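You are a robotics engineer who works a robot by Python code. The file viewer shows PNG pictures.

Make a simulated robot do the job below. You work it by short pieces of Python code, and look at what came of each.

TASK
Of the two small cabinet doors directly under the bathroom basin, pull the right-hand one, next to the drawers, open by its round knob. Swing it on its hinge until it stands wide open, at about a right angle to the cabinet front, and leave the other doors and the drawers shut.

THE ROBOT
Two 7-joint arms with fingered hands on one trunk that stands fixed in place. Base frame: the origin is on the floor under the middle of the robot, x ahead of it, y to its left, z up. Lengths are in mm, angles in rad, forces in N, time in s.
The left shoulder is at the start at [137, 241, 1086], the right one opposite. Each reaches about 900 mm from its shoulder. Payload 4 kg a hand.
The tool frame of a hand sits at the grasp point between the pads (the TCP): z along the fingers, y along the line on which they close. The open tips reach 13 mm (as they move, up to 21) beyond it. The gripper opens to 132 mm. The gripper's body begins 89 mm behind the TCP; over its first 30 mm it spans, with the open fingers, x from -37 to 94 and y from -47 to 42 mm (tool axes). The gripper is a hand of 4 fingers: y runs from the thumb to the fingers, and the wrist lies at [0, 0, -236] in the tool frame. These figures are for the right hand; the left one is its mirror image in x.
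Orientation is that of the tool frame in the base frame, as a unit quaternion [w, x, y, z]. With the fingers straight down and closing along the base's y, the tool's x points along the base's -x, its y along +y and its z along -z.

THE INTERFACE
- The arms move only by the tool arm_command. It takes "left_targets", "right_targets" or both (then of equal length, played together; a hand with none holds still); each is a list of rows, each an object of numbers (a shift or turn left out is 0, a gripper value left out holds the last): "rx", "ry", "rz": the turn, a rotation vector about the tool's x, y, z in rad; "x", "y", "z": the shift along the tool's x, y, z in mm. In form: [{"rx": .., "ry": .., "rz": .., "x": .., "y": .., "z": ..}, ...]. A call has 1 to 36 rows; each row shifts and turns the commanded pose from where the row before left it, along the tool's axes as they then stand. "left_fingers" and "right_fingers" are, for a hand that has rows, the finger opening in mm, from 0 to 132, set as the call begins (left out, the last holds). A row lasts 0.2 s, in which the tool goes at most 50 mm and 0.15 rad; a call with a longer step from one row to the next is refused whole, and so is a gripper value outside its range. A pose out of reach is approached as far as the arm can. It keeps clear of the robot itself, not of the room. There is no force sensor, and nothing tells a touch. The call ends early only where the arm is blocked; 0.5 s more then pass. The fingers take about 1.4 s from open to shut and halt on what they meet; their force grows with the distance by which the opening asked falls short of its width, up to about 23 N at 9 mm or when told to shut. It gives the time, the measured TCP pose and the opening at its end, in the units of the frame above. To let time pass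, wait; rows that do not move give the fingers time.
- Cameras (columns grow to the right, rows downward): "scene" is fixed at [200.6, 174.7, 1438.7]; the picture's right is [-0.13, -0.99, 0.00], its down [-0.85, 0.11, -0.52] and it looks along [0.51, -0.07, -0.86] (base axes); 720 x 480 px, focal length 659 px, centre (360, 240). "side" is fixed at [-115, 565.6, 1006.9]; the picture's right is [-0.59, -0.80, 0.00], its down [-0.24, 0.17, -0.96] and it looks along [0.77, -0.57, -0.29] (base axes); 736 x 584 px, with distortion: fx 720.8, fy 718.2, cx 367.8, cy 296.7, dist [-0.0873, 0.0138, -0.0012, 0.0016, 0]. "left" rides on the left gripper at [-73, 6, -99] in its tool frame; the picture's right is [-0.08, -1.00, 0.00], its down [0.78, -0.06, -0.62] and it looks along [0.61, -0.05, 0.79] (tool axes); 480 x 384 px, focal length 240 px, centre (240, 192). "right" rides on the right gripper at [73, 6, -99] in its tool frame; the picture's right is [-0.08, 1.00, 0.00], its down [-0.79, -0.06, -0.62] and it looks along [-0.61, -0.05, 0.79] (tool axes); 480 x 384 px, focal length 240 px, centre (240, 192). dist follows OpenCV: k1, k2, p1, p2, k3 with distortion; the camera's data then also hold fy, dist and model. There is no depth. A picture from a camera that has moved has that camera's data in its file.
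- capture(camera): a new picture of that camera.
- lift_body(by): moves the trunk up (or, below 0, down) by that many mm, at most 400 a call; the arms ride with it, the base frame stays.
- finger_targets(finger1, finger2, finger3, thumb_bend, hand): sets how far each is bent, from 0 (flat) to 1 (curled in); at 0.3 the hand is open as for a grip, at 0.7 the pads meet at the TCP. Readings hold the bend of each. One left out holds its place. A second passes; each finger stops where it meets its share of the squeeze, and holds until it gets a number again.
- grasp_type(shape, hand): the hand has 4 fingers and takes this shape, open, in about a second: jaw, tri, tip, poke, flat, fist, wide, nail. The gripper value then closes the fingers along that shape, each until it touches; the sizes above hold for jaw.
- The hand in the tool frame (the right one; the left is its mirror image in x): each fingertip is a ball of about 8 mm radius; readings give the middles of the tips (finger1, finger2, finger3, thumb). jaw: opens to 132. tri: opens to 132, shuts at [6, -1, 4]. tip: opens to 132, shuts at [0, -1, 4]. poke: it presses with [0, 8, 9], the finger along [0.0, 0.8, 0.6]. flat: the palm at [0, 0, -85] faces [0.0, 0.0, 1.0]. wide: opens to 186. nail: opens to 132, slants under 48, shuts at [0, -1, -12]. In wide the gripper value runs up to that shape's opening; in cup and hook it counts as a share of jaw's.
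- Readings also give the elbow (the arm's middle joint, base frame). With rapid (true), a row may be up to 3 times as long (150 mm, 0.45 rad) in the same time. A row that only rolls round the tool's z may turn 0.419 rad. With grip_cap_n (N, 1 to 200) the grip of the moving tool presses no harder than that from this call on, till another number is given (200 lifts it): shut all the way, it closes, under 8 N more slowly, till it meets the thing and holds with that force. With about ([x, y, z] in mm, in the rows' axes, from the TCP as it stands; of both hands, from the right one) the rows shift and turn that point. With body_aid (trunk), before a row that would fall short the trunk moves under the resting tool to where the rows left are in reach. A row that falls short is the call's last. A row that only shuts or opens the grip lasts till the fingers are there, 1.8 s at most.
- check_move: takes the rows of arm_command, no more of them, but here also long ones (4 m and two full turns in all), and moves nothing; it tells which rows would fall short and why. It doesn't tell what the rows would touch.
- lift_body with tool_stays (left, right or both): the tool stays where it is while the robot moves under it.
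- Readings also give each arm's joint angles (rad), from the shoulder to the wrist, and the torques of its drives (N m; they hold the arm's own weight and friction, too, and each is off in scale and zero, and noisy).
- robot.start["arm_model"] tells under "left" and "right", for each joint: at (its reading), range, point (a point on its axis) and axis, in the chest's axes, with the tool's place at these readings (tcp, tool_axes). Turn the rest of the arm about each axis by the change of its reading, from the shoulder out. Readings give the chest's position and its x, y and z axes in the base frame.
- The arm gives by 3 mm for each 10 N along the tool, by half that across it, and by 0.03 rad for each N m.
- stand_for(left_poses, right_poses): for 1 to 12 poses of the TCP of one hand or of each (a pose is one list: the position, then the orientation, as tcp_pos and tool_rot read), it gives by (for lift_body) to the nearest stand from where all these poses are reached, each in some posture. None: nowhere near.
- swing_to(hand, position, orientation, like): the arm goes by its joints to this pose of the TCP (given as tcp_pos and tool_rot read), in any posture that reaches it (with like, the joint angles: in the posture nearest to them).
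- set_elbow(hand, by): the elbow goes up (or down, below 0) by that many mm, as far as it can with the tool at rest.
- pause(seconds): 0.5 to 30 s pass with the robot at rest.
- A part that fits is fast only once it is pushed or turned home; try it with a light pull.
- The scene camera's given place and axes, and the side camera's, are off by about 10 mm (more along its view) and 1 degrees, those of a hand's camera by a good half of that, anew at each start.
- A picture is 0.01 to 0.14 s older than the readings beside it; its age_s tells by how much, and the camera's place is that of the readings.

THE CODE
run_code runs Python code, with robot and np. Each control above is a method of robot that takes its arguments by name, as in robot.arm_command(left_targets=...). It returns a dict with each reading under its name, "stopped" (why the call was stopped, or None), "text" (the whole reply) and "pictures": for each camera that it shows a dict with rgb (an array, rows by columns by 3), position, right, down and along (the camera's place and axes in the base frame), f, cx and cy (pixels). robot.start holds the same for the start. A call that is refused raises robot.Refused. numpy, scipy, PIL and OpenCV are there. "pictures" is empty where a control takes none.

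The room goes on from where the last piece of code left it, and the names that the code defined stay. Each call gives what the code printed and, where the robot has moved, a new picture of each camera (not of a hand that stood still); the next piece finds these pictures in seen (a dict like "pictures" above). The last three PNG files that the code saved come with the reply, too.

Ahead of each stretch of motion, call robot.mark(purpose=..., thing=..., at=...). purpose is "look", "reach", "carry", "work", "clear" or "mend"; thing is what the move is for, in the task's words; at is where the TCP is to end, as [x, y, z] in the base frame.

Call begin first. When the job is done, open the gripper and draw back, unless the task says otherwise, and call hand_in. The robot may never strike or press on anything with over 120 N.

Request:
begin()

```text
The code runs in /workdir/runs/start0.
time: 0.0
left_tcp_pos: [542.3, 372.0, 913.4]
left_tool_rot: [0.0, 0.0, 1.0, 0.0]
left_grip_width: 131.8
left_shape: jaw
left_bend: [0.3, 0.3, 0.3, 0.3]
left_fingertips: [[-23.7, 74.3, 4.8], [-0.2, 73.4, 5.2], [23.2, 74.0, 5.7], [-0.2, -75.3, 3.6]]
left_joint angles: [2.957, 0.042, -0.358, 1.915, 0.216, -0.726, 1.077]
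left_joint torques: [13.01, -2.65, -2.31, -5.76, 0.04, 0.05, -0.05]
left_elbow: [333.4, 264.6, 1367.2]
right_tcp_pos: [517.6, -14.7, 892.4]
right_tool_rot: [0.001, 0.0, 1.0, 0.0]
right_grip_width: 132.0
right_shape: jaw
right_bend: [0.3, 0.3, 0.3, 0.3]
right_fingertips: [[22.7, 73.8, 4.7], [0.0, 73.9, 4.8], [-22.7, 73.9, 6.0], [0.0, -74.9, 3.8]]
right_joint angles: [2.8, -0.038, 0.682, 1.859, -0.565, -0.782, -0.569]
right_joint torques: [16.03, 4.31, 2.6, -4.42, -0.02, 0.09, -0.03]
right_elbow: [371.7, -209.3, 1333.7]
trunk travel left (down, up): [-103.0, 248.0]
chest position: [118.8, -0.2, 1091.9]
chest axes: [[0.941, -0.0002, -0.3385], [0.0002, 1.0, 0.0], [0.3385, -0.0001, 0.941]]
at 0 s; pictures: scene, right, left, side
```

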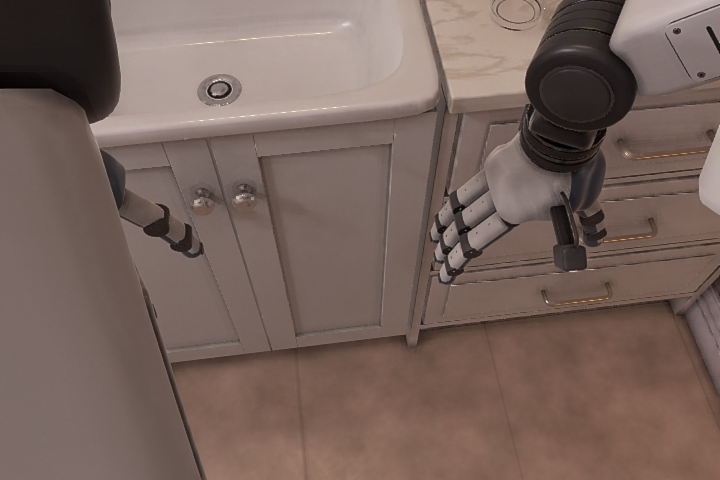

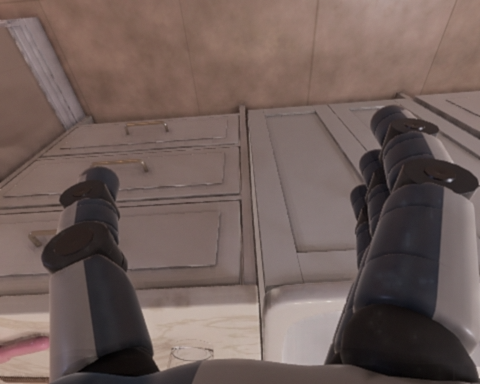

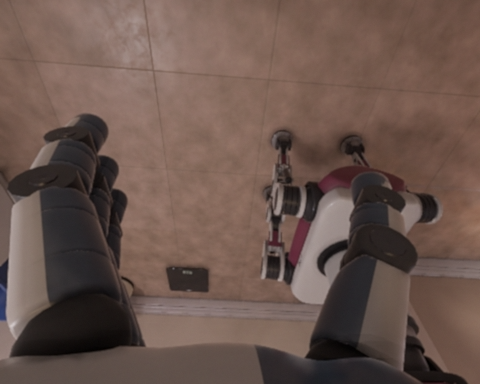

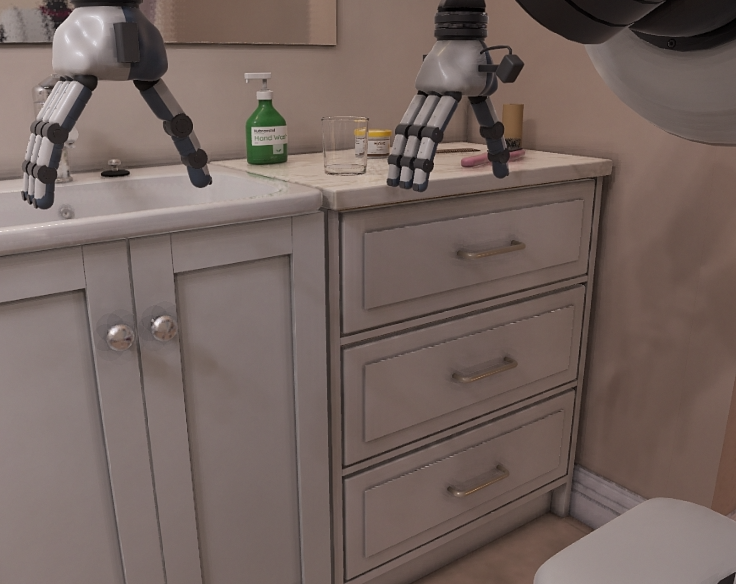

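```python
import numpy as np, cv2, json
from PIL import Image
S=robot.start
print(S.keys())
for k,v in S['pictures'].items():
    print(k,{a:(b if a!='rgb' else b.shape) for a,b in v.items()})
print(json.dumps(S['arm_model'],default=lambda o:o.tolist()))
def crop(p,x0,y0,x1,y1,s,name,gain=1.0):
    im=p['rgb'][y0:y1,x0:x1].astype(np.float32)*gain
    im=cv2.resize(np.clip(im,0,255).astype(np.uint8),None,fx=s,fy=s,interpolation=cv2.INTER_CUBIC)
    Image.fromarray(im).save(name)
P0=S['pictures']
crop(P0['scene'],150,80,480,380,3,'a.png',1.4)
crop(P0['side'],60,190,380,584,3,'b.png',1.4)
crop(P0['right'],200,60,480,384,3,'c.png',1.4)
```

```text
dict_keys(['stopped', 'text', 'time', 'left_tcp_pos', 'left_tool_rot', 'left_grip_width', 'left_shape', 'left_bend', 'left_fingertips', 'left_joint angles', 'left_joint torques', 'left_elbow', 'right_tcp_pos', 'right_tool_rot', 'right_grip_width', 'right_shape', 'right_bend', 'right_fingertips', 'right_joint angles', 'right_joint torques', 'right_elbow', 'trunk travel left (down, up)', 'chest position', 'chest axes', 'pictures', 'arm_model'])
scene {'position': array([ 200.6,  174.7, 1438.7]), 'right': array([-0.1274, -0.9919,  0.    ]), 'down': array([-0.8494,  0.1091, -0.5164]), 'along': array([ 0.5122, -0.0658, -0.8564]), 'f': 659.4, 'cx': 360.0, 'cy': 240.0, 'age_s': 0.042, 'rgb': (480, 720, 3)}
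right {'position': array([441.7,  -9.8, 990.6]), 'right': array([ 7.81e-02,  9.97e-01, -3.00e-04]), 'down': array([ 0.7832, -0.0611,  0.6188]), 'along': array([ 0.6169, -0.0486, -0.7855]), 'f': 240.3, 'cx': 240.0, 'cy': 192.0, 'age_s': 0.026, 'rgb': (384, 480, 3)}
left {'position': array([ 616. ,  376.3, 1009.9]), 'right': array([ 7.610e-02, -9.971e-01, -5.000e-04]), 'down': array([-0.7848, -0.0602,  0.6168]), 'along': array([-0.615 , -0.0466, -0.7871]), 'f': 240.3, 'cx': 240.0, 'cy': 192.0, 'age_s': 0.043, 'rgb': (384, 480, 3)}
side {'position': array([-115. ,  565.6, 1006.9]), 'right': array([-0.5938, -0.8046,  0.    ]), 'down': array([-0.2368,  0.1748, -0.9557]), 'along': array([ 0.7689, -0.5675, -0.2944]), 'f': 720.8, 'cx': 367.8, 'cy': 296.7, 'fy': 718.2, 'dist': array([-0.0873,  0.0138, -0.0012,  0.0016,  0.    ]), 'model': 'radial', 'age_s': 0.035, 'rgb': (584, 736, 3)}
{"left": {"at": [2.95729, 0.04224, -0.35727, 1.91463, 0.2166, -0.72536, 1.07634], "range": [[-1.15192, 2.96706], [-0.40143, 2.56563], [-2.56563, 2.56563], [0.03491, 2.51327], [-2.86234, 2.86234], [-2.00713, 2.00713], [-3.00197, 3.00197]], "point": [[20.0, 170.2, 0.0], [20.0, 241.2, 0.0], [38.9, 245.5, 101.1], [110.8, 266.3, 331.4], [206.9, 303.0, 306.3], [379.8, 370.8, 197.2], [398.4, 370.8, 145.4]], "axis": [[0.0, -1.0, 0.0], [-0.983, 0.0, 0.1834], [-0.1832, -0.0423, -0.9822], [-0.3511, 0.936, 0.0252], [-0.8028, -0.3147, 0.5065], [0.4465, -0.8803, 0.1606], [-0.3385, 0.0, 0.941]], "slides": [false, false, false, false, false, false, false], "tcp": [459.8, 370.8, -25.2], "tool_axes": [[-0.941, 0.0001, -0.3385], [0.0001, 1.0, 0.0], [0.3385, 0.0, -0.941]]}, "right": {"at": [2.79986, -0.03857, 0.68225, 1.85843, -0.56549, -0.78138, -0.56933], "range": [[-1.15192, 2.96706], [-0.40143, 2.56563], [-2.56563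, 2.56563], [0.03491, 2.51327], [-2.86234, 2.86234], [-2.00713, 2.00713], [-3.00197, 3.00197]], "point": [[20.0, -170.2, 0.0], [20.0, -241.2, 0.0], [54.5, -237.2, 96.9], [156.9, -208.8, 314.5], [233.6, -142.1, 284.9], [362.5, -14.3, 168.9], [381.2, -14.3, 117.2]], "axis": [[0.0, -1.0, 0.0], [0.9422, 0.0, -0.3351], [0.3348, 0.0386, 0.9415], [-0.6041, 0.7756, 0.183], [0.5984, 0.5932, -0.5386], [0.7921, -0.5392, 0.2861], [0.3398, 0.0001, -0.9405]], "slides": [false, false, false, false, false, false, false], "tcp": [442.8, -14.2, -53.4], "tool_axes": [[-0.9405, 0.0002, -0.3398], [0.0002, 1.0, 0.0002], [0.3398, 0.0001, -0.9405]]}}
at 0 s; pictures: a.png, b.png, c.png
```

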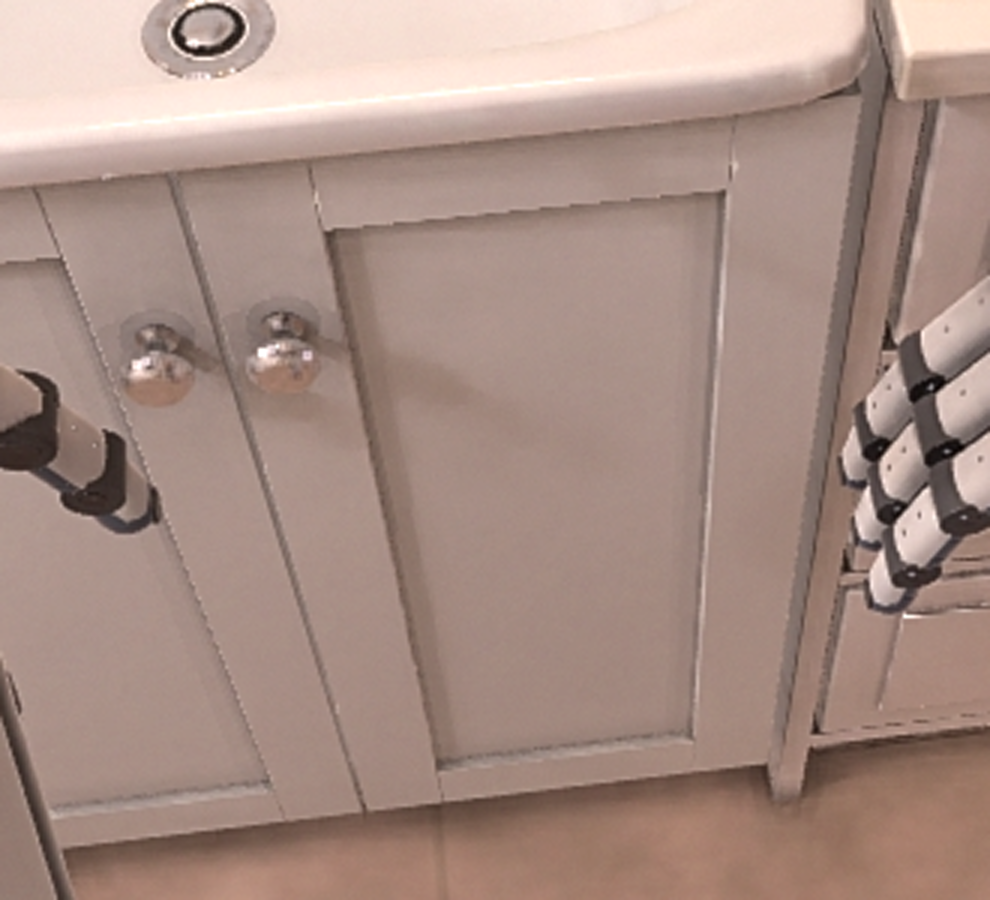

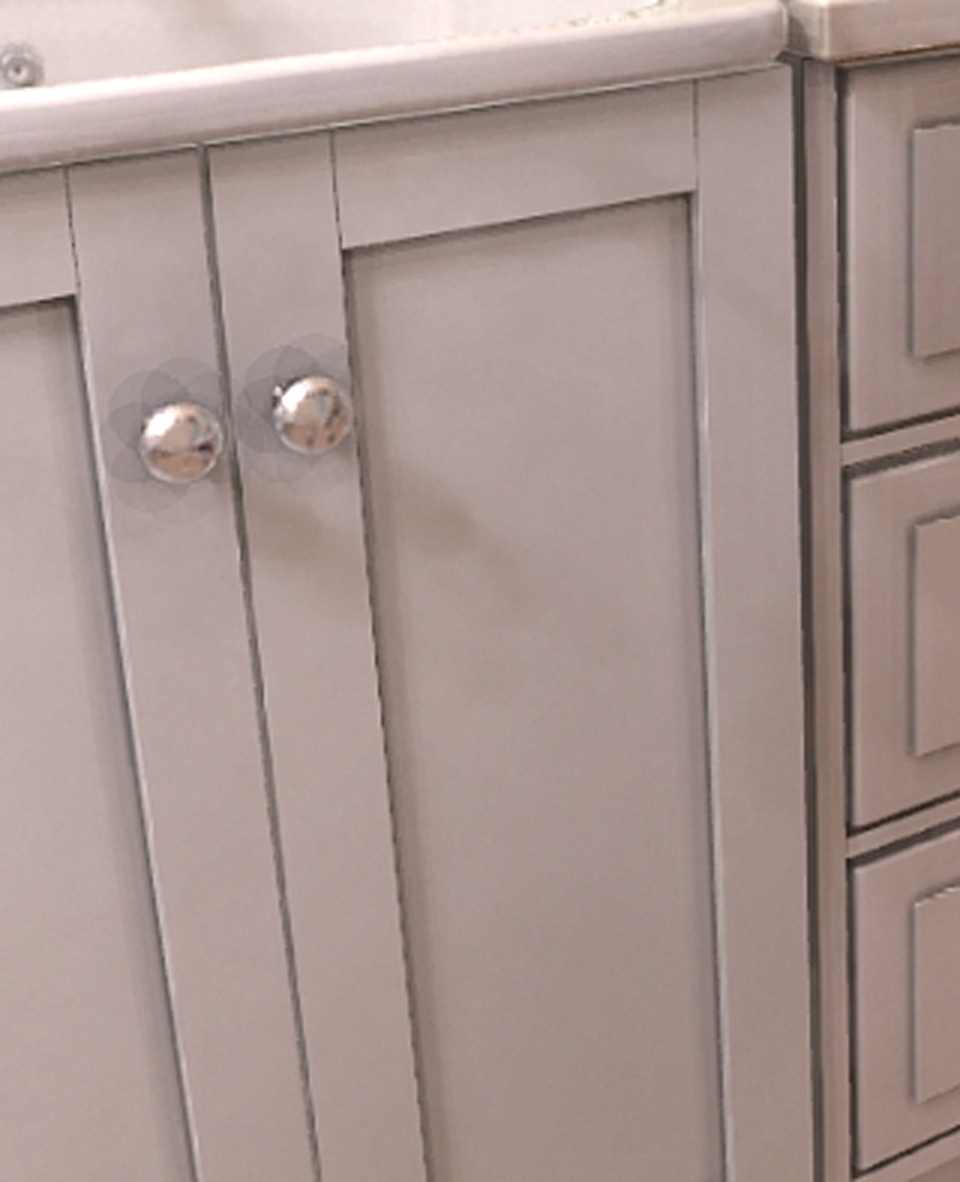

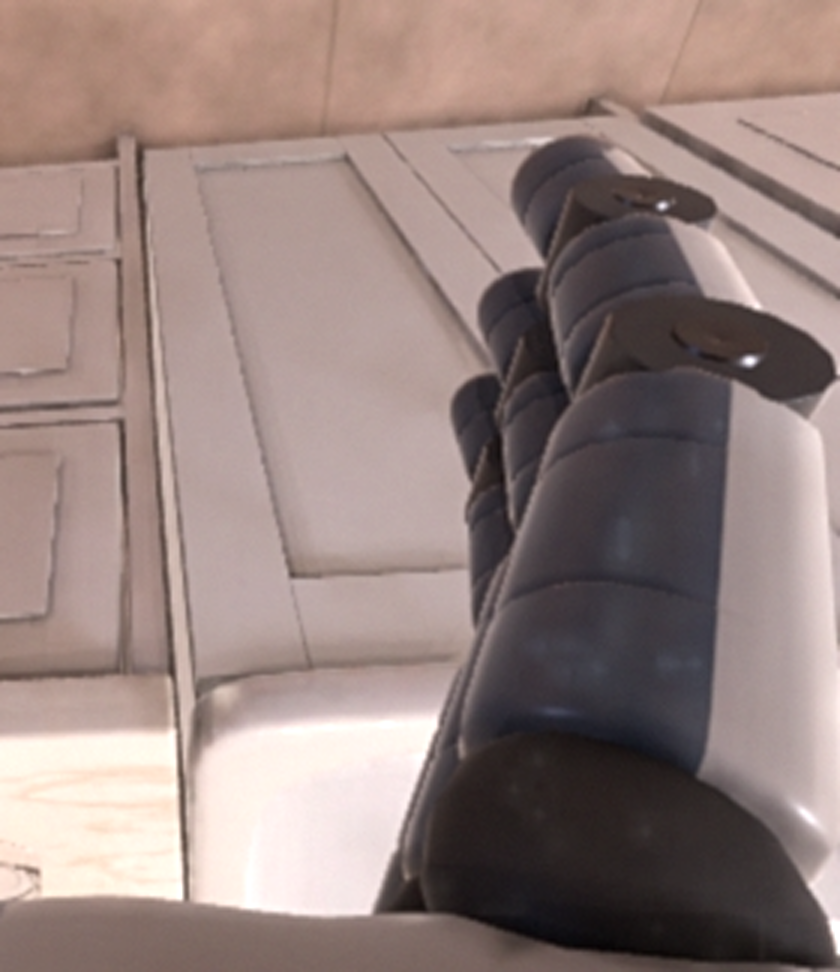

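```python
def ray(p,u,v):
    f=p['f']; fy=p.get('fy',f)
    if 'dist' in p:
        K=np.array([[f,0,p['cx']],[0,fy,p['cy']],[0,0,1]])
        x,y=cv2.undistortPoints(np.array([[[u,v]]],float),K,np.array(p['dist']))[0,0]
    else: x=(u-p['cx'])/f; y=(v-p['cy'])/fy
    d=np.array(p['along'])+x*np.array(p['right'])+y*np.array(p['down'])
    return np.array(p['position'],float), d/np.linalg.norm(d)
def proj(p,X):
    X=np.array(X,float)-p['position']
    z=X@p['along']; x=X@p['right']/z; y=X@p['down']/z
    f=p['f']; fy=p.get('fy',f)
    if 'dist' in p:
        k1,k2,p1,p2,k3=p['dist']; r2=x*x+y*y; c=1+k1*r2+k2*r2*r2
        x,y=x*c+2*p1*x*y+p2*(r2+2*x*x), y*c+p1*(r2+2*y*y)+2*p2*x*y
    return np.array([p['cx']+f*x,p['cy']+fy*y])
def tri(obs):
    A=np.zeros((3,3));b=np.zeros(3);rs=[ray(*o) for o in obs]
    for o,d in rs:
        M=np.eye(3)-np.outer(d,d);A+=M;b+=M@o
    X=np.linalg.solve(A,b)
    return X,[round(float(np.linalg.norm(np.cross(X-o,d))),1) for o,d in rs]
sc=lambda u,v:(P0['scene'],150+u/3,80+v/3)
sd=lambda u,v:(P0['side'],60+u/3,190+v/3)
rt=lambda u,v:(P0['right'],200+u/3,60+v/3)
pts={'knobR':[sc(283,365),sd(313,415)],'knobL':[sc(158,377),sd(181,443)],
'panTL':[sc(325,231),sd(343,249)],'panTR':[sc(727,190),sd(696,191),rt(290,577)],
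'doorTR':[sc(862,95),sd(792,65),rt(195,682)],'doorBR':[sc(768,765),rt(145,150)],
'doorBL':[sc(365,812),rt(385,134)],'panBL':[sc(437,770),rt(349,152)],'panBR':[sc(693,738),rt(190,155)],
'LpanTR':[sc(62,257),sd(76,294)]}
for k,o in pts.items():
    X,e=tri(o);print(k,X.round(1),e)
    if len(o)==3:
        print('   ',tri(o[:2])[0].round(1),tri([o[0],o[2]])[0].round(1),tri(o[1:])[0].round(1))
from scipy.spatial.transform import Rotation as R
def Rq(q): return R.from_quat([q[1],q[2],q[3],q[0]])
for h in ['left','right']:
    for t in S[h+'_fingertips']:
        X=np.array(S[h+'_tcp_pos'])+Rq(S[h+'_tool_rot']).apply(t)
        print(h,X.round(1),proj(P0['scene'],X).round(1),proj(P0['side'],X).round(1))
```

```text
knobR [721.7 266.3 702.4] [1.0, 1.0]
knobL [723.  322.6 701.5] [1.2, 1.2]
panTL [745.1 238.1 765.2] [1.2, 1.2]
panTR [750.7  58.1 759.9] [3.4, 4.5, 5.3]
    [745.1  62.9 765.3] [761.8  57.6 746.2] [753.3  55.9 759.5]
doorTR [748.5   4.3 815.8] [2.9, 3.7, 4.4]
    [743.7   8.8 819.9] [755.4   2.6 807.9] [752.    1.9 815.2]
doorBR [776.4  -4.1  37.5] [2.3, 2.3]
doorBL [767.5 299.9  66.6] [4.1, 4.1]
panBL [768.  241.5 122.4] [2.2, 2.2]
panBR [769.9  53.2 104.7] [4.5, 4.5]
LpanTR [746.5 351.  764.2] [1.7, 1.7]
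left [566.  446.3 908.6] [ 25.7 232.6] [ 18.2 196.8]
left [542.5 445.4 908.2] [ 23.6 254.1] [ 24.9 200.6]
left [519.1 446.  907.7] [ 19.7 276.6] [ 30.1 204.9]
left [542.5 296.7 909.8] [185.  235.8] [186.7 182.6]
right [494.9  59.1 887.7] [440.7 263. ] [409.1 188.9]
right [517.6  59.2 887.6] [436.2 242.8] [396.1 186.5]
right [540.3  59.2 886.4] [431.8 223.9] [383.8 185.2]
right [517.6 -89.6 888.6] [584.7 225.8] [489.7 175.5]
at 0 s; pictures: none, as the robot has not moved
```

```python
def multi(items,name,s=8,w=40,gain=1.6,cols=3):
    tiles=[]
    for p,u,v in items:
        im=np.pad(p['rgb'],((w,w),(w,w),(0,0)))[v:v+2*w,u:u+2*w].astype(np.float32)*gain
        im=cv2.resize(np.clip(im,0,255).astype(np.uint8),None,fx=s,fy=s,interpolation=cv2.INTER_CUBIC)
        for k in range(-w,w):
            if (u+k)%10==0:
                x=int((k+w+0.5)*s); cv2.line(im,(x,0),(x,10),(0,255,0),1); cv2.putText(im,str(u+k),(x-12,22),0,0.4,(0,255,0),1)
            if (v+k)%10==0:
                y=int((k+w+0.5)*s); cv2.line(im,(0,y),(10,y),(0,255,0),1); cv2.putText(im,str(v+k),(12,y+4),0,0.4,(0,255,0),1)
        for a in range(-w,w):
            for b in range(-w,w):
                if (u+a)%10==0 and (v+b)%10==0:
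                    cv2.circle(im,(int((a+w+.5)*s),int((b+w+.5)*s)),1,(0,255,0),-1)
        tiles.append(im)
    while len(tiles)%cols: tiles.append(np.zeros_like(tiles[0]))
    Image.fromarray(np.vstack([np.hstack(tiles[i:i+cols]) for i in range(0,len(tiles),cols)])).save(name)
multi([(P0['scene'],445,255),(P0['scene'],590,230),(P0['scene'],190,240),(P0['side'],405,175),(P0['side'],495,165),(P0['side'],195,175)],'a.png',s=7,w=35)
multi([(P0['side'],40,195),(P0['scene'],225,198),(P0['side'],143,333)],'b.png',s=7,w=38)
```

```text
at 0 s; pictures: a.png, b.png
```

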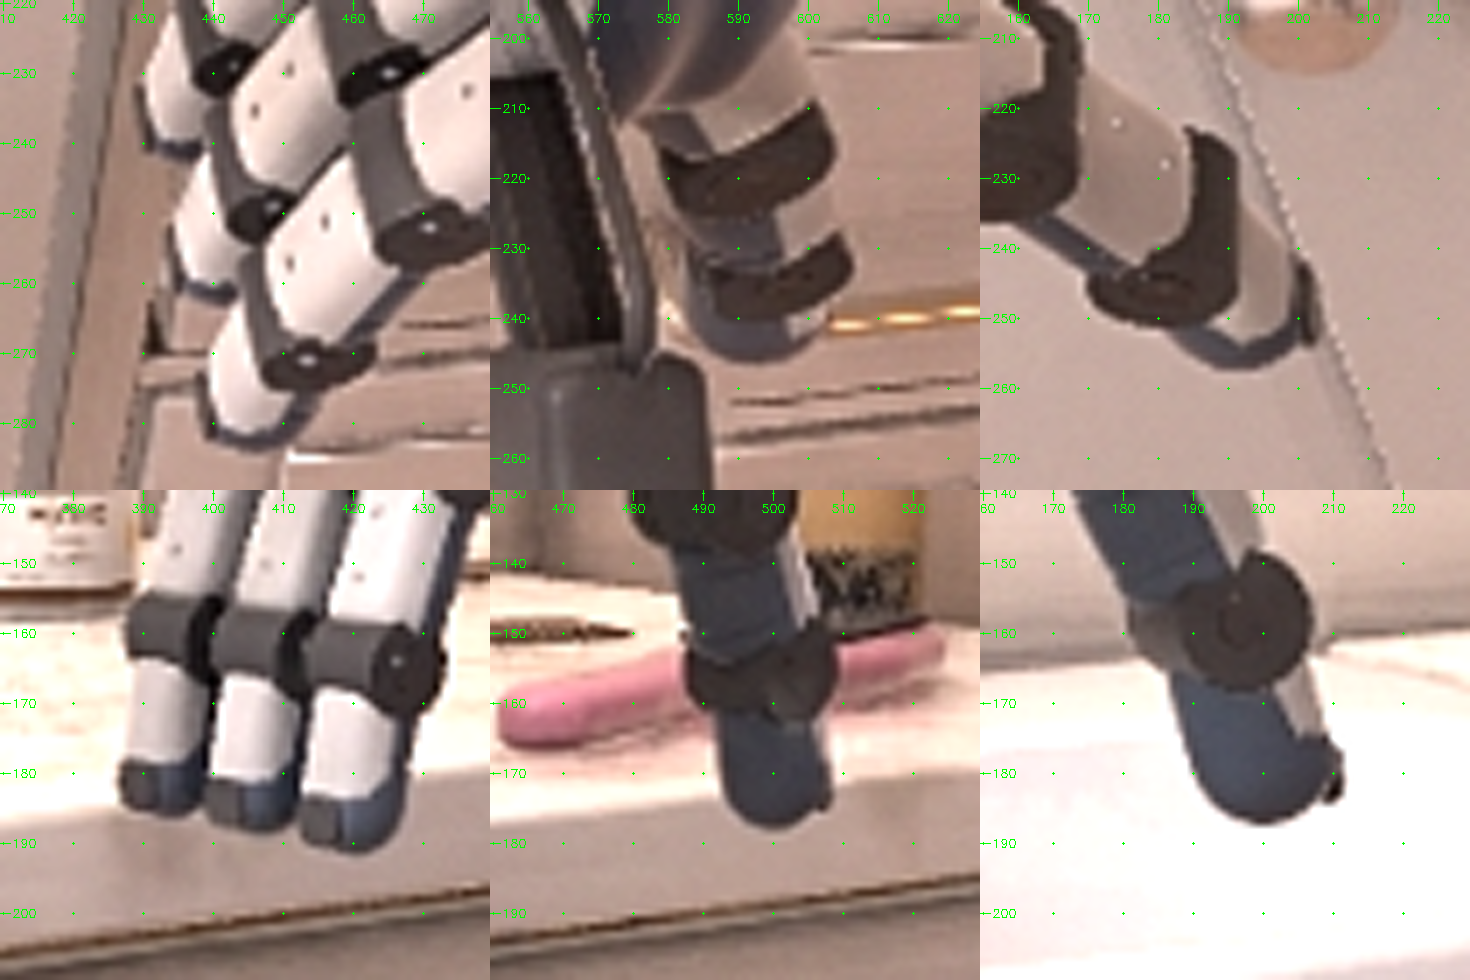

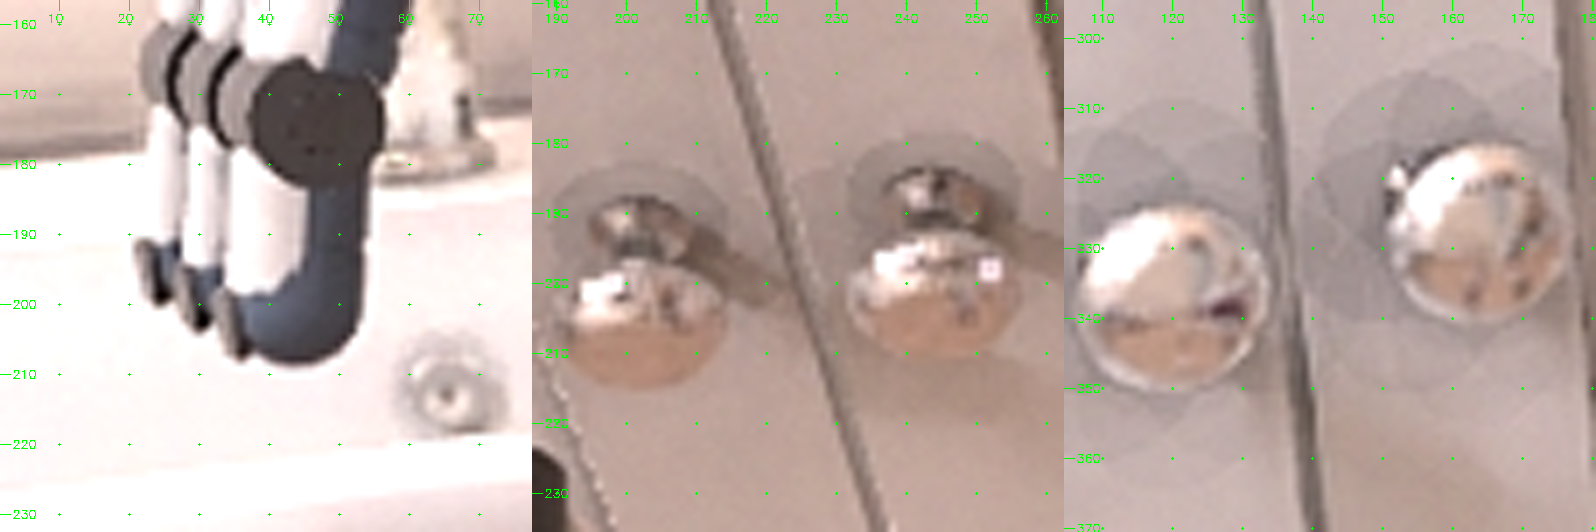

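```python
from scipy.optimize import least_squares
def adj(p,d):
    q=dict(p); r=R.from_rotvec(d[3:6])
    q['position']=np.array(p['position'])+d[:3]
    for k in ['right','down','along']: q[k]=r.apply(p[k])
    return q
def tipsW(s,h): return np.array(s[h+'_tcp_pos'])+Rq(s[h+'_tool_rot']).apply(np.array(s[h+'_fingertips']))
TR=tipsW(S,'right');TL=tipsW(S,'left')
known=[('scene',TR[0],(446,275.5)),('scene',TR[1],(441.5,254.5)),('scene',TR[2],(437,234)),('scene',TR[3],(592.3,237)),('scene',TL[3],(191.5,247.5)),
('side',TR[0],(420.3,184.5)),('side',TR[1],(406.5,181.7)),('side',TR[2],(393.5,179.5)),('side',TR[3],(500,170.3)),('side',TL[3],(200,177.8)),('side',TL[2],(43.7,199.3))]
o_sc=lambda u,v:('scene',(150+(u+.5)/3-.5,80+(v+.5)/3-.5))
o_sd=lambda u,v:('side',(60+(u+.5)/3-.5,190+(v+.5)/3-.5))
o_rt=lambda u,v:('right',(200+(u+.5)/3-.5,60+(v+.5)/3-.5))
names=['x0','yaw','yR','yG','ypR','ypL','zT','zpT','zpB','zB','kx','kyR','kyL','kz','ylp']
init=[745,0,5,295,60,238,820,765,110,60,24,266,322,702,351]
def model(m):
    g=dict(zip(names,m))
    def W(y,z,out=0):
        c,s=np.cos(g['yaw']),np.sin(g['yaw'])
        return np.array([g['x0'],0,0])+np.array([-out*c-y*s,-out*s+y*c,z])
    return g,{'knobR':W(g['kyR'],g['kz'],g['kx']),'knobL':W(g['kyL'],g['kz'],g['kx']),'panTL':W(g['ypL'],g['zpT']),'panTR':W(g['ypR'],g['zpT']),
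      'doorTR':W(g['yR'],g['zT']),'doorBR':W(g['yR'],g['zB']),'doorBL':W(g['yG'],g['zB']),'panBL':W(g['ypL'],g['zpB']),'panBR':W(g['ypR'],g['zpB']),'LpanTR':W(g['ylp'],g['zpT']),'doorTL':W(g['yG'],g['zT'])}
obs={'knobR':[('scene',(244,201.5)),('side',(163.7,328))],'knobL':[('scene',(202.3,205.7)),('side',(120,337.3))],
'panTL':[o_sc(325,231),o_sd(343,249)],'panTR':[o_sc(727,190),o_sd(696,191),o_rt(290,577)],
'doorTR':[o_sc(862,95),o_sd(792,65),o_rt(195,682)],'doorBR':[o_sc(768,765),o_rt(145,150)],
'doorBL':[o_sc(365,812),o_rt(385,134)],'panBL':[o_sc(437,770),o_rt(349,152)],'panBR':[o_sc(693,738),o_rt(190,155)],
'LpanTR':[o_sc(62,257),o_sd(76,294)],'doorTL':[o_sd(203,147)]}
def res(x,verbose=False):
    cams={'scene':adj(P0['scene'],x[0:6]),'side':adj(P0['side'],x[6:12]),'right':adj(P0['right'],x[12:18])}
    g,M=model(x[18:]); r=[]
    for c,X,uv in known:
        e=proj(cams[c],X)-uv; r+=list(e/1.0)
        if verbose: print(c,e.round(1))
    for k,os in obs.items():
        for c,uv in os:
            e=proj(cams[c],M[k])-uv; r+=list(e/0.8)
            if verbose: print(k,c,e.round(1))
    for i,(a,b) in enumerate([(8,.012),(8,.012),(4,.008)]):
        r+=list(x[6*i:6*i+3]/a)+list(x[6*i+3:6*i+6]/b)
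    return np.array(r)
sol=least_squares(res,np.r_[np.zeros(18),init],x_scale=np.r_[[1,1,1,.002,.002,.002]*3,1,.002,[1]*13])
res(sol.x,True)
print(sol.x[:18].reshape(3,6).round(4))
g,M=model(sol.x[18:]);sig=np.sqrt(np.diag(np.linalg.inv(sol.jac.T@sol.jac)))
for n,s_ in zip(names,sig[18:]): print(n,round(g[n],3),'+-',round(s_,3))
for k,v in M.items(): print(k,v.round(1))
dS,dD=sol.x[0:6],sol.x[6:12]
```

```text
scene [ 0.8 -1. ]
scene [ 0.6 -0.3]
scene [0.6 1.2]
scene [-1.4  0.1]
scene [-0.8 -0.2]
side [-0.4 -0.6]
side [ 0.3 -0.2]
side [0.8 0.6]
side [-0.4  0.3]
side [-1.1 -0.4]
side [0.4 0.2]
knobR scene [ 0. -0.]
knobR side [-0.   0.1]
knobL scene [-0.1  0. ]
knobL side [ 0.  -0.1]
panTL scene [-0.1 -0. ]
panTL side [-0.3  0.3]
panTR scene [0.2 0.4]
panTR side [ 0.3 -0.1]
panTR right [0.1 0.8]
doorTR scene [ 0.1 -0.1]
doorTR side [0.1 0.2]
doorTR right [-0.  -0.6]
doorBR scene [-0.3 -0.6]
doorBR right [-0.  -0.6]
doorBL scene [ 0.1 -0.5]
doorBL right [-0.5 -0.9]
panBL scene [0.4 0.1]
panBL right [-0.4 -0.3]
panBR scene [0.2 0.9]
panBR right [1.2 2.2]
LpanTR scene [-0.4 -0.1]
LpanTR side [0.4 0.2]
doorTL side [-0.3 -0.6]
[[ 5.4083e+00  3.9829e+00  1.6285e+00  1.0000e-04 -9.5000e-03  8.0000e-04]
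 [ 3.9692e+00  7.8744e+00  5.3260e-01  4.0000e-03  6.1000e-03  4.2000e-03]
 [ 5.3109e+00  3.5437e+00  9.5490e-01  7.6000e-03 -1.3400e-02  7.9000e-03]]
x0 771.452 +- 2.574
yaw -0.002 +- 0.005
yR 7.975 +- 1.444
yG 301.289 +- 1.506
ypR 63.78 +- 1.359
ypL 243.935 +- 1.27
zT 808.552 +- 2.197
zpT 753.485 +- 2.441
zpB 156.866 +- 7.168
zB 101.228 +- 7.685
kx 24.158 +- 1.631
kyR 272.733 +- 1.309
kyL 330.312 +- 1.343
kz 689.323 +- 2.81
ylp 359.435 +- 1.37
knobR [747.8 272.8 689.3]
knobL [748.  330.4 689.3]
panTL [771.9 243.9 753.5]
panTR [771.6  63.8 753.5]
doorTR [771.5   8.  808.6]
doorBR [771.5   8.  101.2]
doorBL [772.1 301.3 101.2]
panBL [771.9 243.9 156.9]
panBR [771.6  63.8 156.9]
LpanTR [772.2 359.4 753.5]
doorTL [772.1 301.3 808.6]
at 0 s; pictures: none, as the robot has not moved
```

```python
import inspect
def qof(r):
    q=r.as_quat(); q=np.array([q[3],q[0],q[1],q[2]]); return (q*np.sign(q[np.argmax(abs(q))])).tolist()
def ori(yaw,pitch,up=1,roll=0):
    # tool z along +x, then pitched down, then yawed; up=1: fingers on top
    base=R.from_matrix(np.array([[0,up,0],[0,0,up],[1,0,0]],float).T)
    return R.from_euler('z',yaw,degrees=True)*R.from_euler('y',pitch,degrees=True)*base*R.from_euler('z',roll,degrees=True)
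K=np.array([748,273,689.]);H=np.array([776,10,689.])
def arc(p,a,H=H): return H+R.from_euler('z',a,degrees=True).apply(p-H)
for up in (1,-1):
  for yaw,pitch in [(0,0),(10,0),(20,0),(30,0),(0,20),(10,20),(20,20),(30,20),(0,35),(15,35)]:
    try:
        r=robot.stand_for(right_poses=[list(K)+qof(ori(yaw,pitch,up))])
        print(up,yaw,pitch,r['text'][:160].replace('\n',' | '))
    except Exception as e: print(up,yaw,pitch,'ERR',e)
crop(P0['left'],200,100,480,340,4,'a.png',1.4)
```

```text
1 0 0 by: None
1 10 0 by: None
1 20 0 by: None
1 30 0 by: None
1 0 20 by: None
1 10 20 by: None
1 20 20 by: None
1 30 20 by: -100.0
1 0 35 by: None
1 15 35 by: None
-1 0 0 by: None
-1 10 0 by: None
-1 20 0 by: None
-1 30 0 by: None
-1 0 20 by: None
-1 10 20 by: None
-1 20 20 by: None
-1 30 20 by: -100.0
-1 0 35 by: None
-1 15 35 by: None
at 0 s; pictures: scene, side, a.png
```

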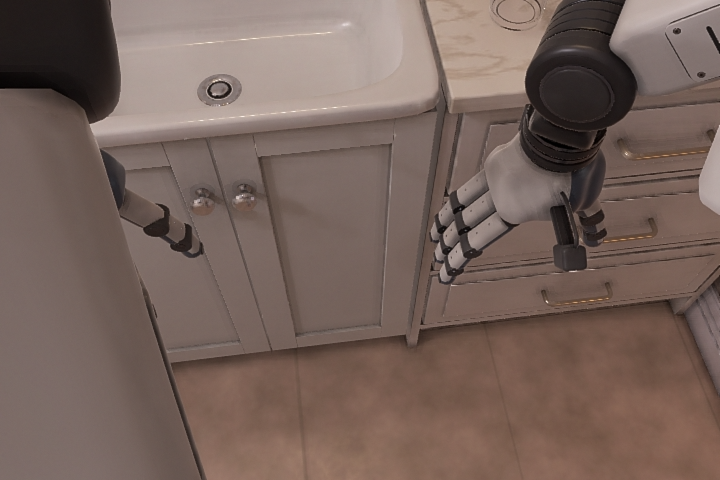

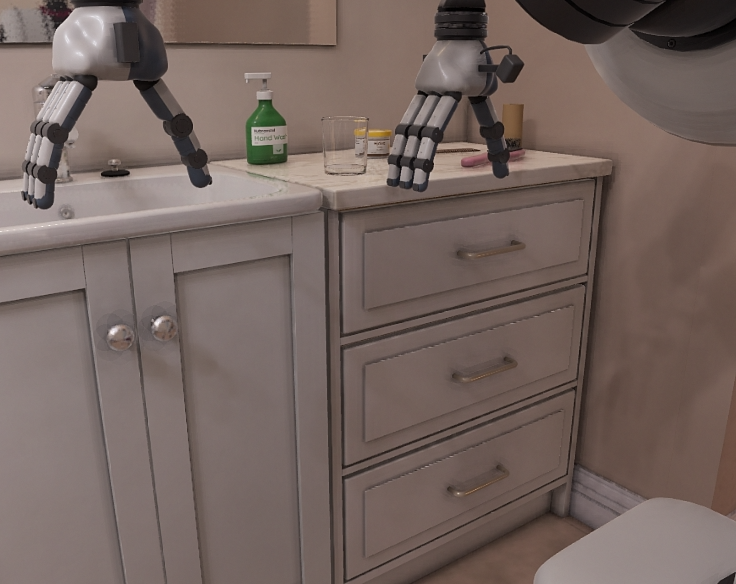

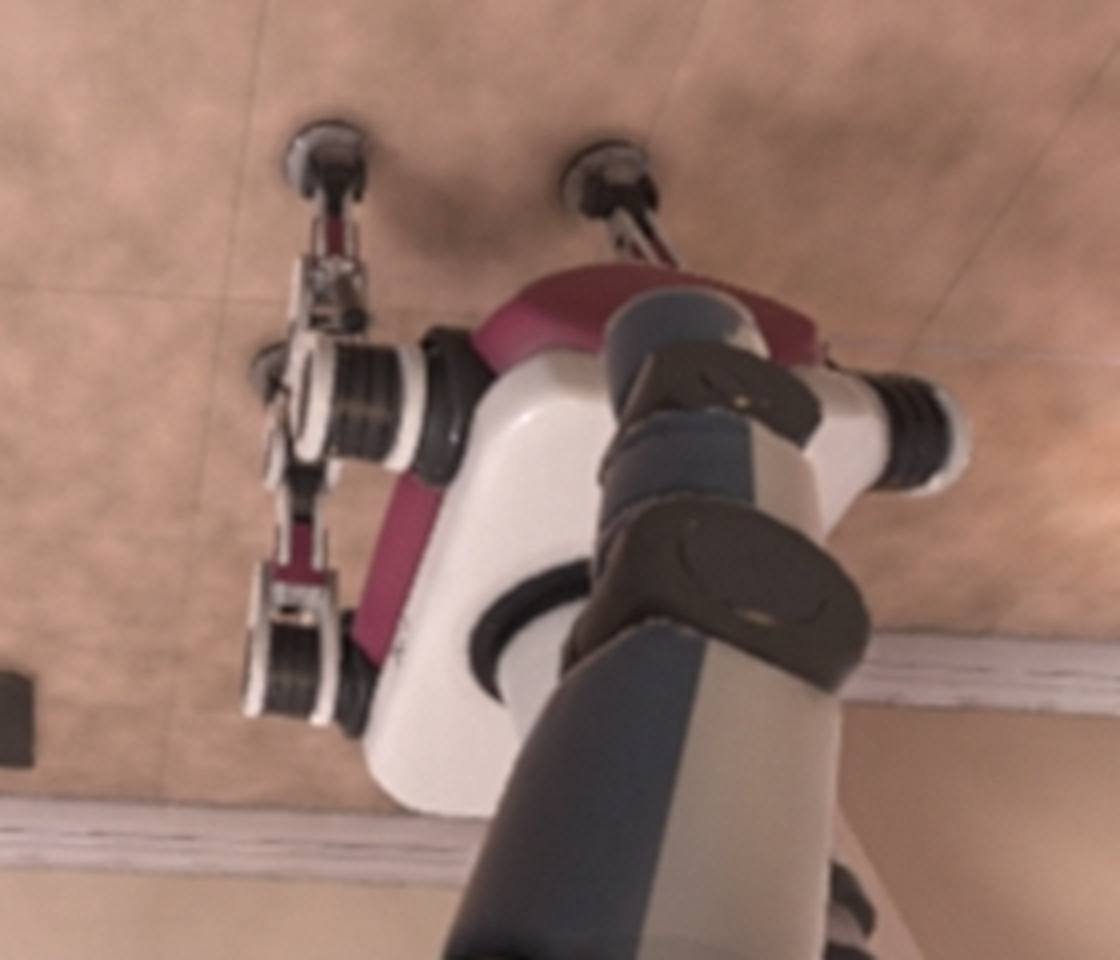

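```python
import time
def sf(h,poses):
    r=robot.stand_for(**{h+'_poses':[list(map(float,p))+qof(o) for p,o in poses]})
    return r.get('by')
t=time.time()
print('right at knob; rows pitch, cols yaw 20..45')
for pitch in (0,10,20,30,40):
    print(pitch,[sf('right',[(K,ori(y,pitch,-1))]) for y in (20,25,30,35,40,45)])
print(time.time()-t)
print('left at knob')
for up in (1,-1):
  for pitch in (0,15,30):
    print(up,pitch,[sf('left',[(K,ori(y,pitch,up))]) for y in (0,10,20,30)])
print('left at end')
for up in (1,-1):
  for pitch in (0,15,30):
    print(up,pitch,[sf('left',[(arc(K,90),ori(y,pitch,up))]) for y in (40,50,60,70,80,90)])
print('right at end')
for up in (1,-1):
  for pitch in (0,15,30):
    print(up,pitch,[sf('right',[(arc(K,90),ori(y,pitch,up))]) for y in (60,75,90,105,120)])
print(time.time()-t)
```

```text
right at knob; rows pitch, cols yaw 20..45
0 [None, None, None, -100.0, -100.0, -100.0]
10 [None, None, -100.0, -100.0, -100.0, -100.0]
20 [None, None, -100.0, -100.0, -100.0, -100.0]
30 [None, None, None, None, -100.0, -100.0]
40 [None, None, None, None, -100.0, -100.0]
3.9568827152252197
left at knob
1 0 [-100.0, -100.0, -100.0, -100.0]
1 15 [0.0, 0.0, 0.0, -100.0]
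1 30 [0.0, 0.0, 0.0, 0.0]
-1 0 [-100.0, -100.0, -100.0, -100.0]
-1 15 [0.0, 0.0, 0.0, -100.0]
-1 30 [0.0, 0.0, 0.0, 0.0]
left at end
1 0 [-100.0, None, None, None, None, None]
1 15 [0.0, None, None, None, None, None]
1 30 [None, None, None, None, None, None]
-1 0 [-100.0, None, None, None, None, None]
-1 15 [0.0, None, None, None, None, None]
-1 30 [None, None, None, None, None, None]
right at end
1 0 [0.0, 0.0, -100.0, -100.0, -100.0]
1 15 [0.0, 0.0, 0.0, -100.0, -100.0]
1 30 [0.0, 0.0, 0.0, 0.0, -100.0]
-1 0 [0.0, 0.0, -100.0, -100.0, -100.0]
-1 15 [0.0, 0.0, 0.0, -100.0, -100.0]
-1 30 [0.0, 0.0, 0.0, 0.0, -100.0]
15.806264877319336
at 0 s; pictures: scene, side
```

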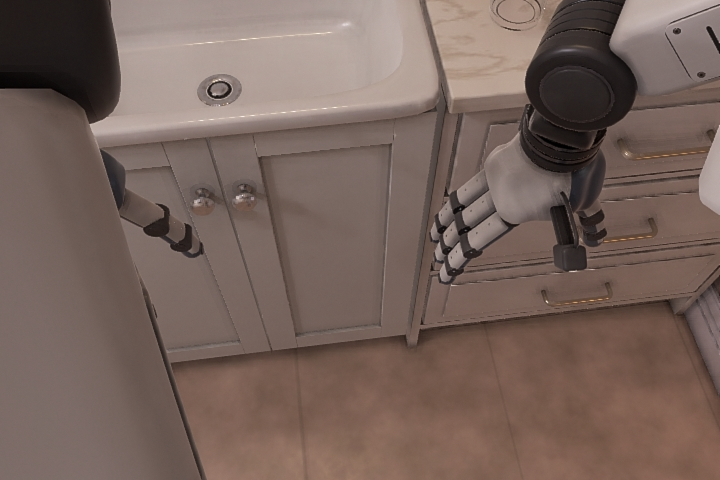

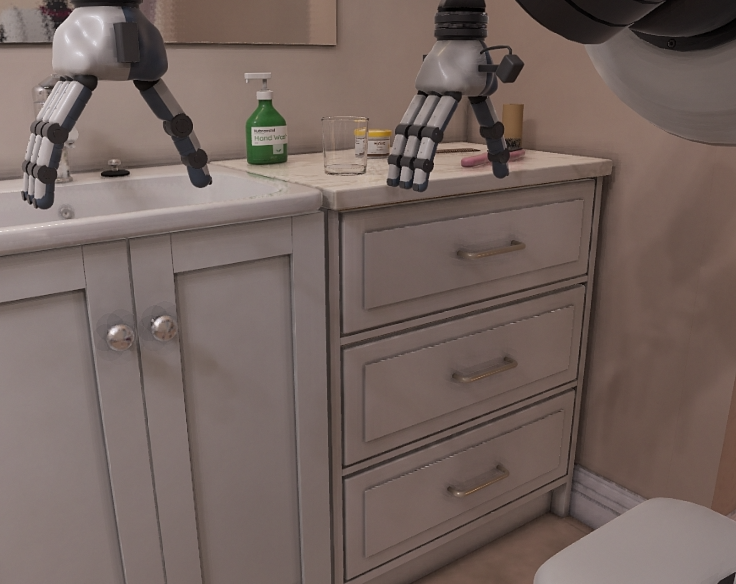

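```python
AM=S['arm_model']['right']
q0=np.array(AM['at']);rng=np.array(AM['range']);PT=np.array(AM['point']);AX=np.array(AM['axis']);AX/=np.linalg.norm(AX,axis=1)[:,None]
T0=np.array(AM['tcp']);R0=R.from_matrix(np.array(AM['tool_axes']).T)
def chest(s): return np.array(s['chest position']),R.from_matrix(np.array(s['chest axes']).T)
def fk(q,ch):
    Rm=np.eye(3);t=np.zeros(3);pts=[]
    for i in range(7):
        pts.append(Rm@PT[i]+t)
        Ri=R.from_rotvec(AX[i]*(q[i]-q0[i])).as_matrix()
        t=t+Rm@(PT[i]-Ri@PT[i]);Rm=Rm@Ri
    c,Rc=ch
    return c+Rc.apply(Rm@T0+t),Rc*R.from_matrix(Rm)*R0,c+Rc.apply(np.array(pts))
def ik(p,o,q,ch,w=1.0):
    def f(x):
        P,O,_=fk(x,ch)
        return np.r_[P-p,300*(O*o.inv()).as_rotvec(),w*(x-q)]
    s=least_squares(f,np.clip(q,rng[:,0]+.021,rng[:,1]-.021),bounds=(rng[:,0]+.02,rng[:,1]-.02))
    return s.x,np.linalg.norm(s.fun[:6])
ch0=chest(S);print(fk(q0,ch0)[0],fk(q0,ch0)[2].round(0))
ch1=(ch0[0]+[0,0,-103],ch0[1])
from scipy.spatial.transform import Slerp
for up in (1,-1):
    print('up',up)
    p0=np.array(S['right_tcp_pos'])+[0,0,-103];o0=Rq(S['right_tool_rot'])
    o1=ori(32,10,up);zt=o1.apply([0,0,1]);p1=K-11*zt;pp=p1-70*zt
    print('turn',np.degrees((o0.inv()*o1).magnitude()))
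    sl=Slerp([0,1],R.concatenate([o0,o1]));q=q0.copy()
    path=[(p0+(pp-p0)*t,sl(t)) for t in np.linspace(0,1,9)[1:]]+[(p1,o1)]
    for a in (15,30,45,60,75,90):
        o=ori(32+a*.8,10,up);path.append((arc(K,a)-11*o.apply([0,0,1]),o))
    for p,o in path:
        q,e=ik(p,o,q,ch1);J=fk(q,ch1)[2]
        print(p.round(0),q.round(2),round(e,1),'elbow',J[3].round(0),'wrist',J[5].round(0))
```

```text
[517.38328959 -14.48146702 891.76894054] [[ 138. -170. 1085.]
 [ 138. -241. 1085.]
 [ 203. -237. 1165.]
 [ 373. -209. 1335.]
 [ 435. -142. 1281.]
 [ 517.  -15. 1128.]
 [ 517.  -15. 1073.]]
up 1
turn 95.81818537029254
[538.  16. 779.] [ 2.79 -0.05  0.65  1.88 -0.56 -0.55 -0.47] 0.0 elbow [ 375. -205. 1229.] wrist [ 515.  -20. 1011.]
[558.  47. 768.] [ 2.78 -0.1   0.6   1.91 -0.54 -0.29 -0.38] 0.0 elbow [ 376. -189. 1225.] wrist [510. -22. 989.]
[579.  77. 757.] [ 2.77 -0.2   0.54  1.92 -0.46 -0.   -0.3 ] 0.0 elbow [ 377. -158. 1216.] wrist [503. -18. 960.]
[599. 108. 746.] [ 2.73 -0.31  0.49  1.91 -0.34  0.27 -0.26] 0.0 elbow [ 379. -122. 1197.] wrist [496.  -8. 924.]
[619. 139. 735.] [ 2.63 -0.38  0.48  1.87 -0.14  0.52 -0.33] 0.0 elbow [ 392. -101. 1166.] wrist [489.   9. 883.]
[640. 169. 725.] [ 2.46 -0.38  0.52  1.77  0.02  0.74 -0.47] 0.0 elbow [ 419. -100. 1121.] wrist [484.  33. 839.]
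[660. 200. 714.] [ 2.25 -0.38  0.57  1.62  0.06  0.94 -0.55] 0.0 elbow [ 441.  -98. 1061.] wrist [481.  66. 792.]
[680. 231. 703.] [ 2.01 -0.38  0.65  1.39  0.01  1.08 -0.63] 0.0 elbow [450. -97. 986.] wrist [483. 107. 744.]
[739. 267. 691.] [ 1.78 -0.38  0.79  0.98 -0.1   0.82 -0.8 ] 0.0 elbow [442. -94. 919.] wrist [541. 144. 732.]
[673. 249. 691.] [ 1.87 -0.22  0.79  1.35 -0.34  0.88 -0.71] 0.0 elbow [ 466. -145.  946.] wrist [506.  88. 732.]
[614. 215. 691.] [ 1.92 -0.07  0.76  1.61 -0.61  0.88 -0.62] 0.0 elbow [ 479. -197.  963.] wrist [484.  22. 732.]
[566. 166. 691.] [ 1.98  0.08  0.68  1.77 -0.96  0.84 -0.46] 0.0 elbow [ 482. -250.  979.] wrist [479. -50. 732.]
[532. 107. 691.] [ 2.06  0.17  0.52  1.84 -1.37  0.88 -0.19] 0.0 elbow [ 479. -284. 1006.] wrist [ 492. -123.  732.]
[515.  40. 691.] [ 2.14  0.18  0.31  1.78 -1.74  1.06  0.08] 0.0 elbow [ 475. -295. 1029.] wrist [ 523. -192.  732.]
[516. -29. 691.] [ 2.15  0.18  0.15  1.61 -2.03  1.3   0.26] 0.0 elbow [ 474. -299. 1031.] wrist [ 572. -254.  732.]
up -1
turn 136.32842253501235
[538.  16. 779.] [ 2.84 -0.22  0.68  1.83 -0.7  -0.69 -0.57] 0.0 elbow [ 355. -147. 1232.] wrist [ 493.   35. 1010.]
[558.  47. 768.] [ 2.86 -0.38  0.69  1.81 -0.94 -0.62 -0.48] 0.0 elbow [ 338.  -96. 1221.] wrist [468.  73. 985.]
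[579.  77. 757.] [ 2.72 -0.38  0.79  1.79 -1.47 -0.79 -0.24] 0.0 elbow [ 368.  -94. 1191.] wrist [446. 100. 951.]
[599. 108. 746.] [ 2.55 -0.38  0.85  1.76 -1.87 -0.99 -0.21] 0.0 elbow [ 400.  -93. 1149.] wrist [430. 117. 911.]
[619. 139. 735.] [ 2.38 -0.38  0.85  1.72 -2.21 -1.15 -0.3 ] 0.0 elbow [ 424.  -93. 1102.] wrist [424. 123. 868.]
[640. 169. 725.] [ 2.23 -0.38  0.81  1.65 -2.53 -1.21 -0.43] 0.0 elbow [ 439.  -93. 1058.] wrist [430. 122. 824.]
[660. 200. 714.] [ 2.11 -0.38  0.73  1.55 -2.83 -1.18 -0.55] 0.0 elbow [ 447.  -95. 1020.] wrist [450. 115. 781.]
[680. 231. 703.] [ 2.11 -0.38  0.76  1.43 -2.84 -1.01 -0.83] 55.9 elbow [ 447.  -94. 1020.] wrist [478. 132. 798.]
[739. 267. 691.] [ 1.94 -0.38  0.84  1.08 -2.84 -0.76 -1.05] 62.1 elbow [448. -93. 970.] wrist [544. 156. 796.]
[673. 249. 691.] [ 2.11 -0.38  0.79  1.37 -2.84 -0.8  -0.94] 89.6 elbow [ 447.  -94. 1020.] wrist [494. 142. 811.]
[614. 215. 691.] [ 2.26 -0.38  0.78  1.64 -2.84 -0.85 -0.87] 129.9 elbow [ 437.  -94. 1068.] wrist [442. 117. 830.]
[566. 166. 691.] [ 1.12  0.4   1.77  1.77 -2.84 -0.21 -2.6 ] 0.0 elbow [ 370. -348.  752.] wrist [479. -50. 732.]
[532. 107. 691.] [ 1.38  0.6   1.47  1.84 -2.8   0.1  -2.47] 0.0 elbow [ 395. -410.  827.] wrist [ 492. -123.  732.]
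[515.  40. 691.] [ 1.64  0.7   1.17  1.78 -2.84  0.48 -2.37] 0.0 elbow [ 405. -440.  894.] wrist [ 523. -192.  732.]
[516. -29. 691.] [ 1.84  0.67  0.89  1.61 -2.84  0.9  -2.36] 0.0 elbow [ 418. -437.  943.] wrist [ 572. -254.  732.]
at 0 s; pictures: none, as the robot has not moved
```

```python
robot.mark(purpose='reach',thing='round knob of the right-hand door',at=[742,267,690])
s=robot.lift_body(by=-100)
print(s['text'])
def rows_from(p,o,path):
    rows=[]
    for P,O in path:
        d=o.inv().apply(P-p);rv=(o.inv()*O).as_rotvec()
        rows.append(dict(x=float(d[0]),y=float(d[1]),z=float(d[2]),rx=float(rv[0]),ry=float(rv[1]),rz=float(rv[2])))
        p,o=P,O
    return rows
def pose(s): return np.array(s['right_tcp_pos']),Rq(s['right_tool_rot'])
def approach(p0,o0,o1,back,n):
    zt=o1.apply([0,0,1]);p1=K+[4,0,0]-11*zt;pp=p1-back*zt
    sl=Slerp([0,1],R.concatenate([o0,o1]))
    return [(p0+(pp-p0)*t,sl(t)) for t in np.linspace(0,1,n+1)[1:]],p1
p0,o0=pose(s)
for yaw,pitch in [(20,5),(24,5),(24,10),(28,5),(28,10),(32,5),(32,10)]:
    o1=ori(yaw,pitch,1);path,p1=approach(p0,o0,o1,60,13)
    path+=[((path[-1][0]+p1)/2,o1),(p1,o1)]
    r=robot.check_move(right_targets=rows_from(p0,o0,path))
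    print(yaw,pitch,r['text'][:500])
```

```text
time: 1.8
left_tcp_pos: [541.6, 371.4, 747.6]
left_tool_rot: [-0.093, 0.0, 0.996, 0.001]
left_grip_width: 131.9
left_shape: jaw
left_bend: [0.3, 0.3, 0.3, 0.3]
left_fingertips: [[-23.7, 74.3, 4.8], [-0.2, 73.4, 5.2], [23.2, 74.0, 5.7], [-0.2, -75.3, 3.6]]
left_joint angles: [2.96, -0.312, -0.698, 2.028, 0.829, -0.908, 0.52]
left_joint torques: [13.41, 0.03, -5.58, -4.23, 0.02, 0.07, -0.01]
left_elbow: [474.2, 153.4, 1180.2]
right_tcp_pos: [516.4, -15.7, 793.5]
right_tool_rot: [0.002, 0.0, 1.0, 0.001]
right_grip_width: 132.0
right_shape: jaw
right_bend: [0.3, 0.3, 0.3, 0.3]
right_fingertips: [[22.7, 73.8, 4.7], [0.0, 73.9, 4.8], [-22.7, 73.9, 6.0], [0.0, -74.9, 3.8]]
right_joint angles: [2.96, 0.201, 1.026, 2.084, -1.035, -0.976, -0.054]
right_joint torques: [14.7, 2.07, 4.46, -3.71, 0.06, 0.12, -0.07]
right_elbow: [473.7, -281.9, 1195.8]
trunk travel left (down, up): [-3.0, 348.0]
chest position: [191.0, 0.5, 993.5]
chest axes: [[0.7843, -0.0001, -0.6204], [0.0, 1.0, -0.0001], [0.6204, 0.0, 0.7843]]
20 5 right hand would fall short: row 10, 11, 12, 13, 14, 15 (row 10: the arm would meet the robot's body; short by 5.0 mm and 0.035 rad; no clear posture reaches the last pose from here; it does with the tool turned by [-0.052, 0.175, 0.192] rad about the base axes; with body_aid the robot looks for a place from which the rows are in reach)
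right fingertips at the last pose, as now bent (base frame): [[745.0, 296.0, 761.0], [753.0, 275.0, 761.0], [760.0, 253.0, 761.0], [739.0, 270.0, 613.0]]
24 5 right hand would fall short: row 9, 10, 11, 12, 13, 14, 15 (row 9: joint 5 at its end (1 is at the shoulder); short by 4.0 mm and 0.017 rad; no clear posture reaches the last pose from here; it does with the tool turned by [-0.052, 0.175, 0.192] rad about the base axes; with body_aid the robot looks for a place from which the rows are in reach)
right fingertips at the last pose, as now bent (base frame): [[743.0, 295.0, 761.0], [753.0, 274.0, 761.0], [762.0, 253.0, 761.0], [739.0, 269.0, 612.0]]
24 10 right hand would fall short: row 11, 12, 13, 14, 15 (row 11: the arm would meet the robot's body; short by 17.0 mm and 0.087 rad; another posture of the arm reaches the last pose; with body_aid the robot looks for a place from which the rows are in reach)
right fingertips at the last pose, as now bent (base frame): [[749.0, 298.0, 761.0], [759.0, 277.0, 761.0], [768.0, 256.0, 761.0], [734.0, 266.0, 614.0]]
28 5 right hand would fall short: row 9, 10, 11, 12, 13, 14 (row 9: joint 5 at its end (1 is at the shoulder); short by 9.0 mm and 0.052 rad; another posture of the arm reaches the last pose; with body_aid the robot looks for a place from which the rows are in reach)
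right fingertips at the last pose, as now bent (base frame): [[742.0, 295.0, 761.0], [753.0, 274.0, 761.0], [764.0, 254.0, 761.0], [740.0, 267.0, 612.0]]
28 10 right hand would fall short: row 10, 11, 12, 13, 15 (row 10: joint 5 at its end (1 is at the shoulder); short by 16.0 mm and 0.087 rad; another posture of the arm reaches the last pose; with body_aid the robot looks for a place from which the rows are in reach)
right fingertips at the last pose, as now bent (base frame): [[748.0, 298.0, 761.0], [758.0, 277.0, 761.0], [769.0, 257.0, 761.0], [734.0, 265.0, 614.0]]
32 5 right hand would fall short: row 9, 10, 11, 12, 13, 15 (row 9: joint 5 at its end (1 is at the shoulder); short by 9.0 mm and 0.052 rad; another posture of the arm reaches the last pose; with body_aid the robot looks for a place from which the rows are in reach)
right fingertips at the last pose, as now bent (base frame): [[741.0, 294.0, 761.0], [753.0, 275.0, 761.0], [765.0, 255.0, 761.0], [741.0, 267.0, 613.0]]
32 10 right hand would fall short: row 10, 11, 12, 13, 15 (row 10: joint 5 at its end (1 is at the shoulder); short by 19.0 mm and 0.105 rad; another posture of the arm reaches the last pose; with body_aid the robot looks for a place from which the rows are in reach)
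right fingertips at the last pose, as now bent (base frame): [[746.0, 297.0, 760.0], [758.0, 278.0, 760.0], [770.0, 258.0, 760.0], [735.0, 264.0, 614.0]]
at 2 s; pictures: scene, right, left, side
```

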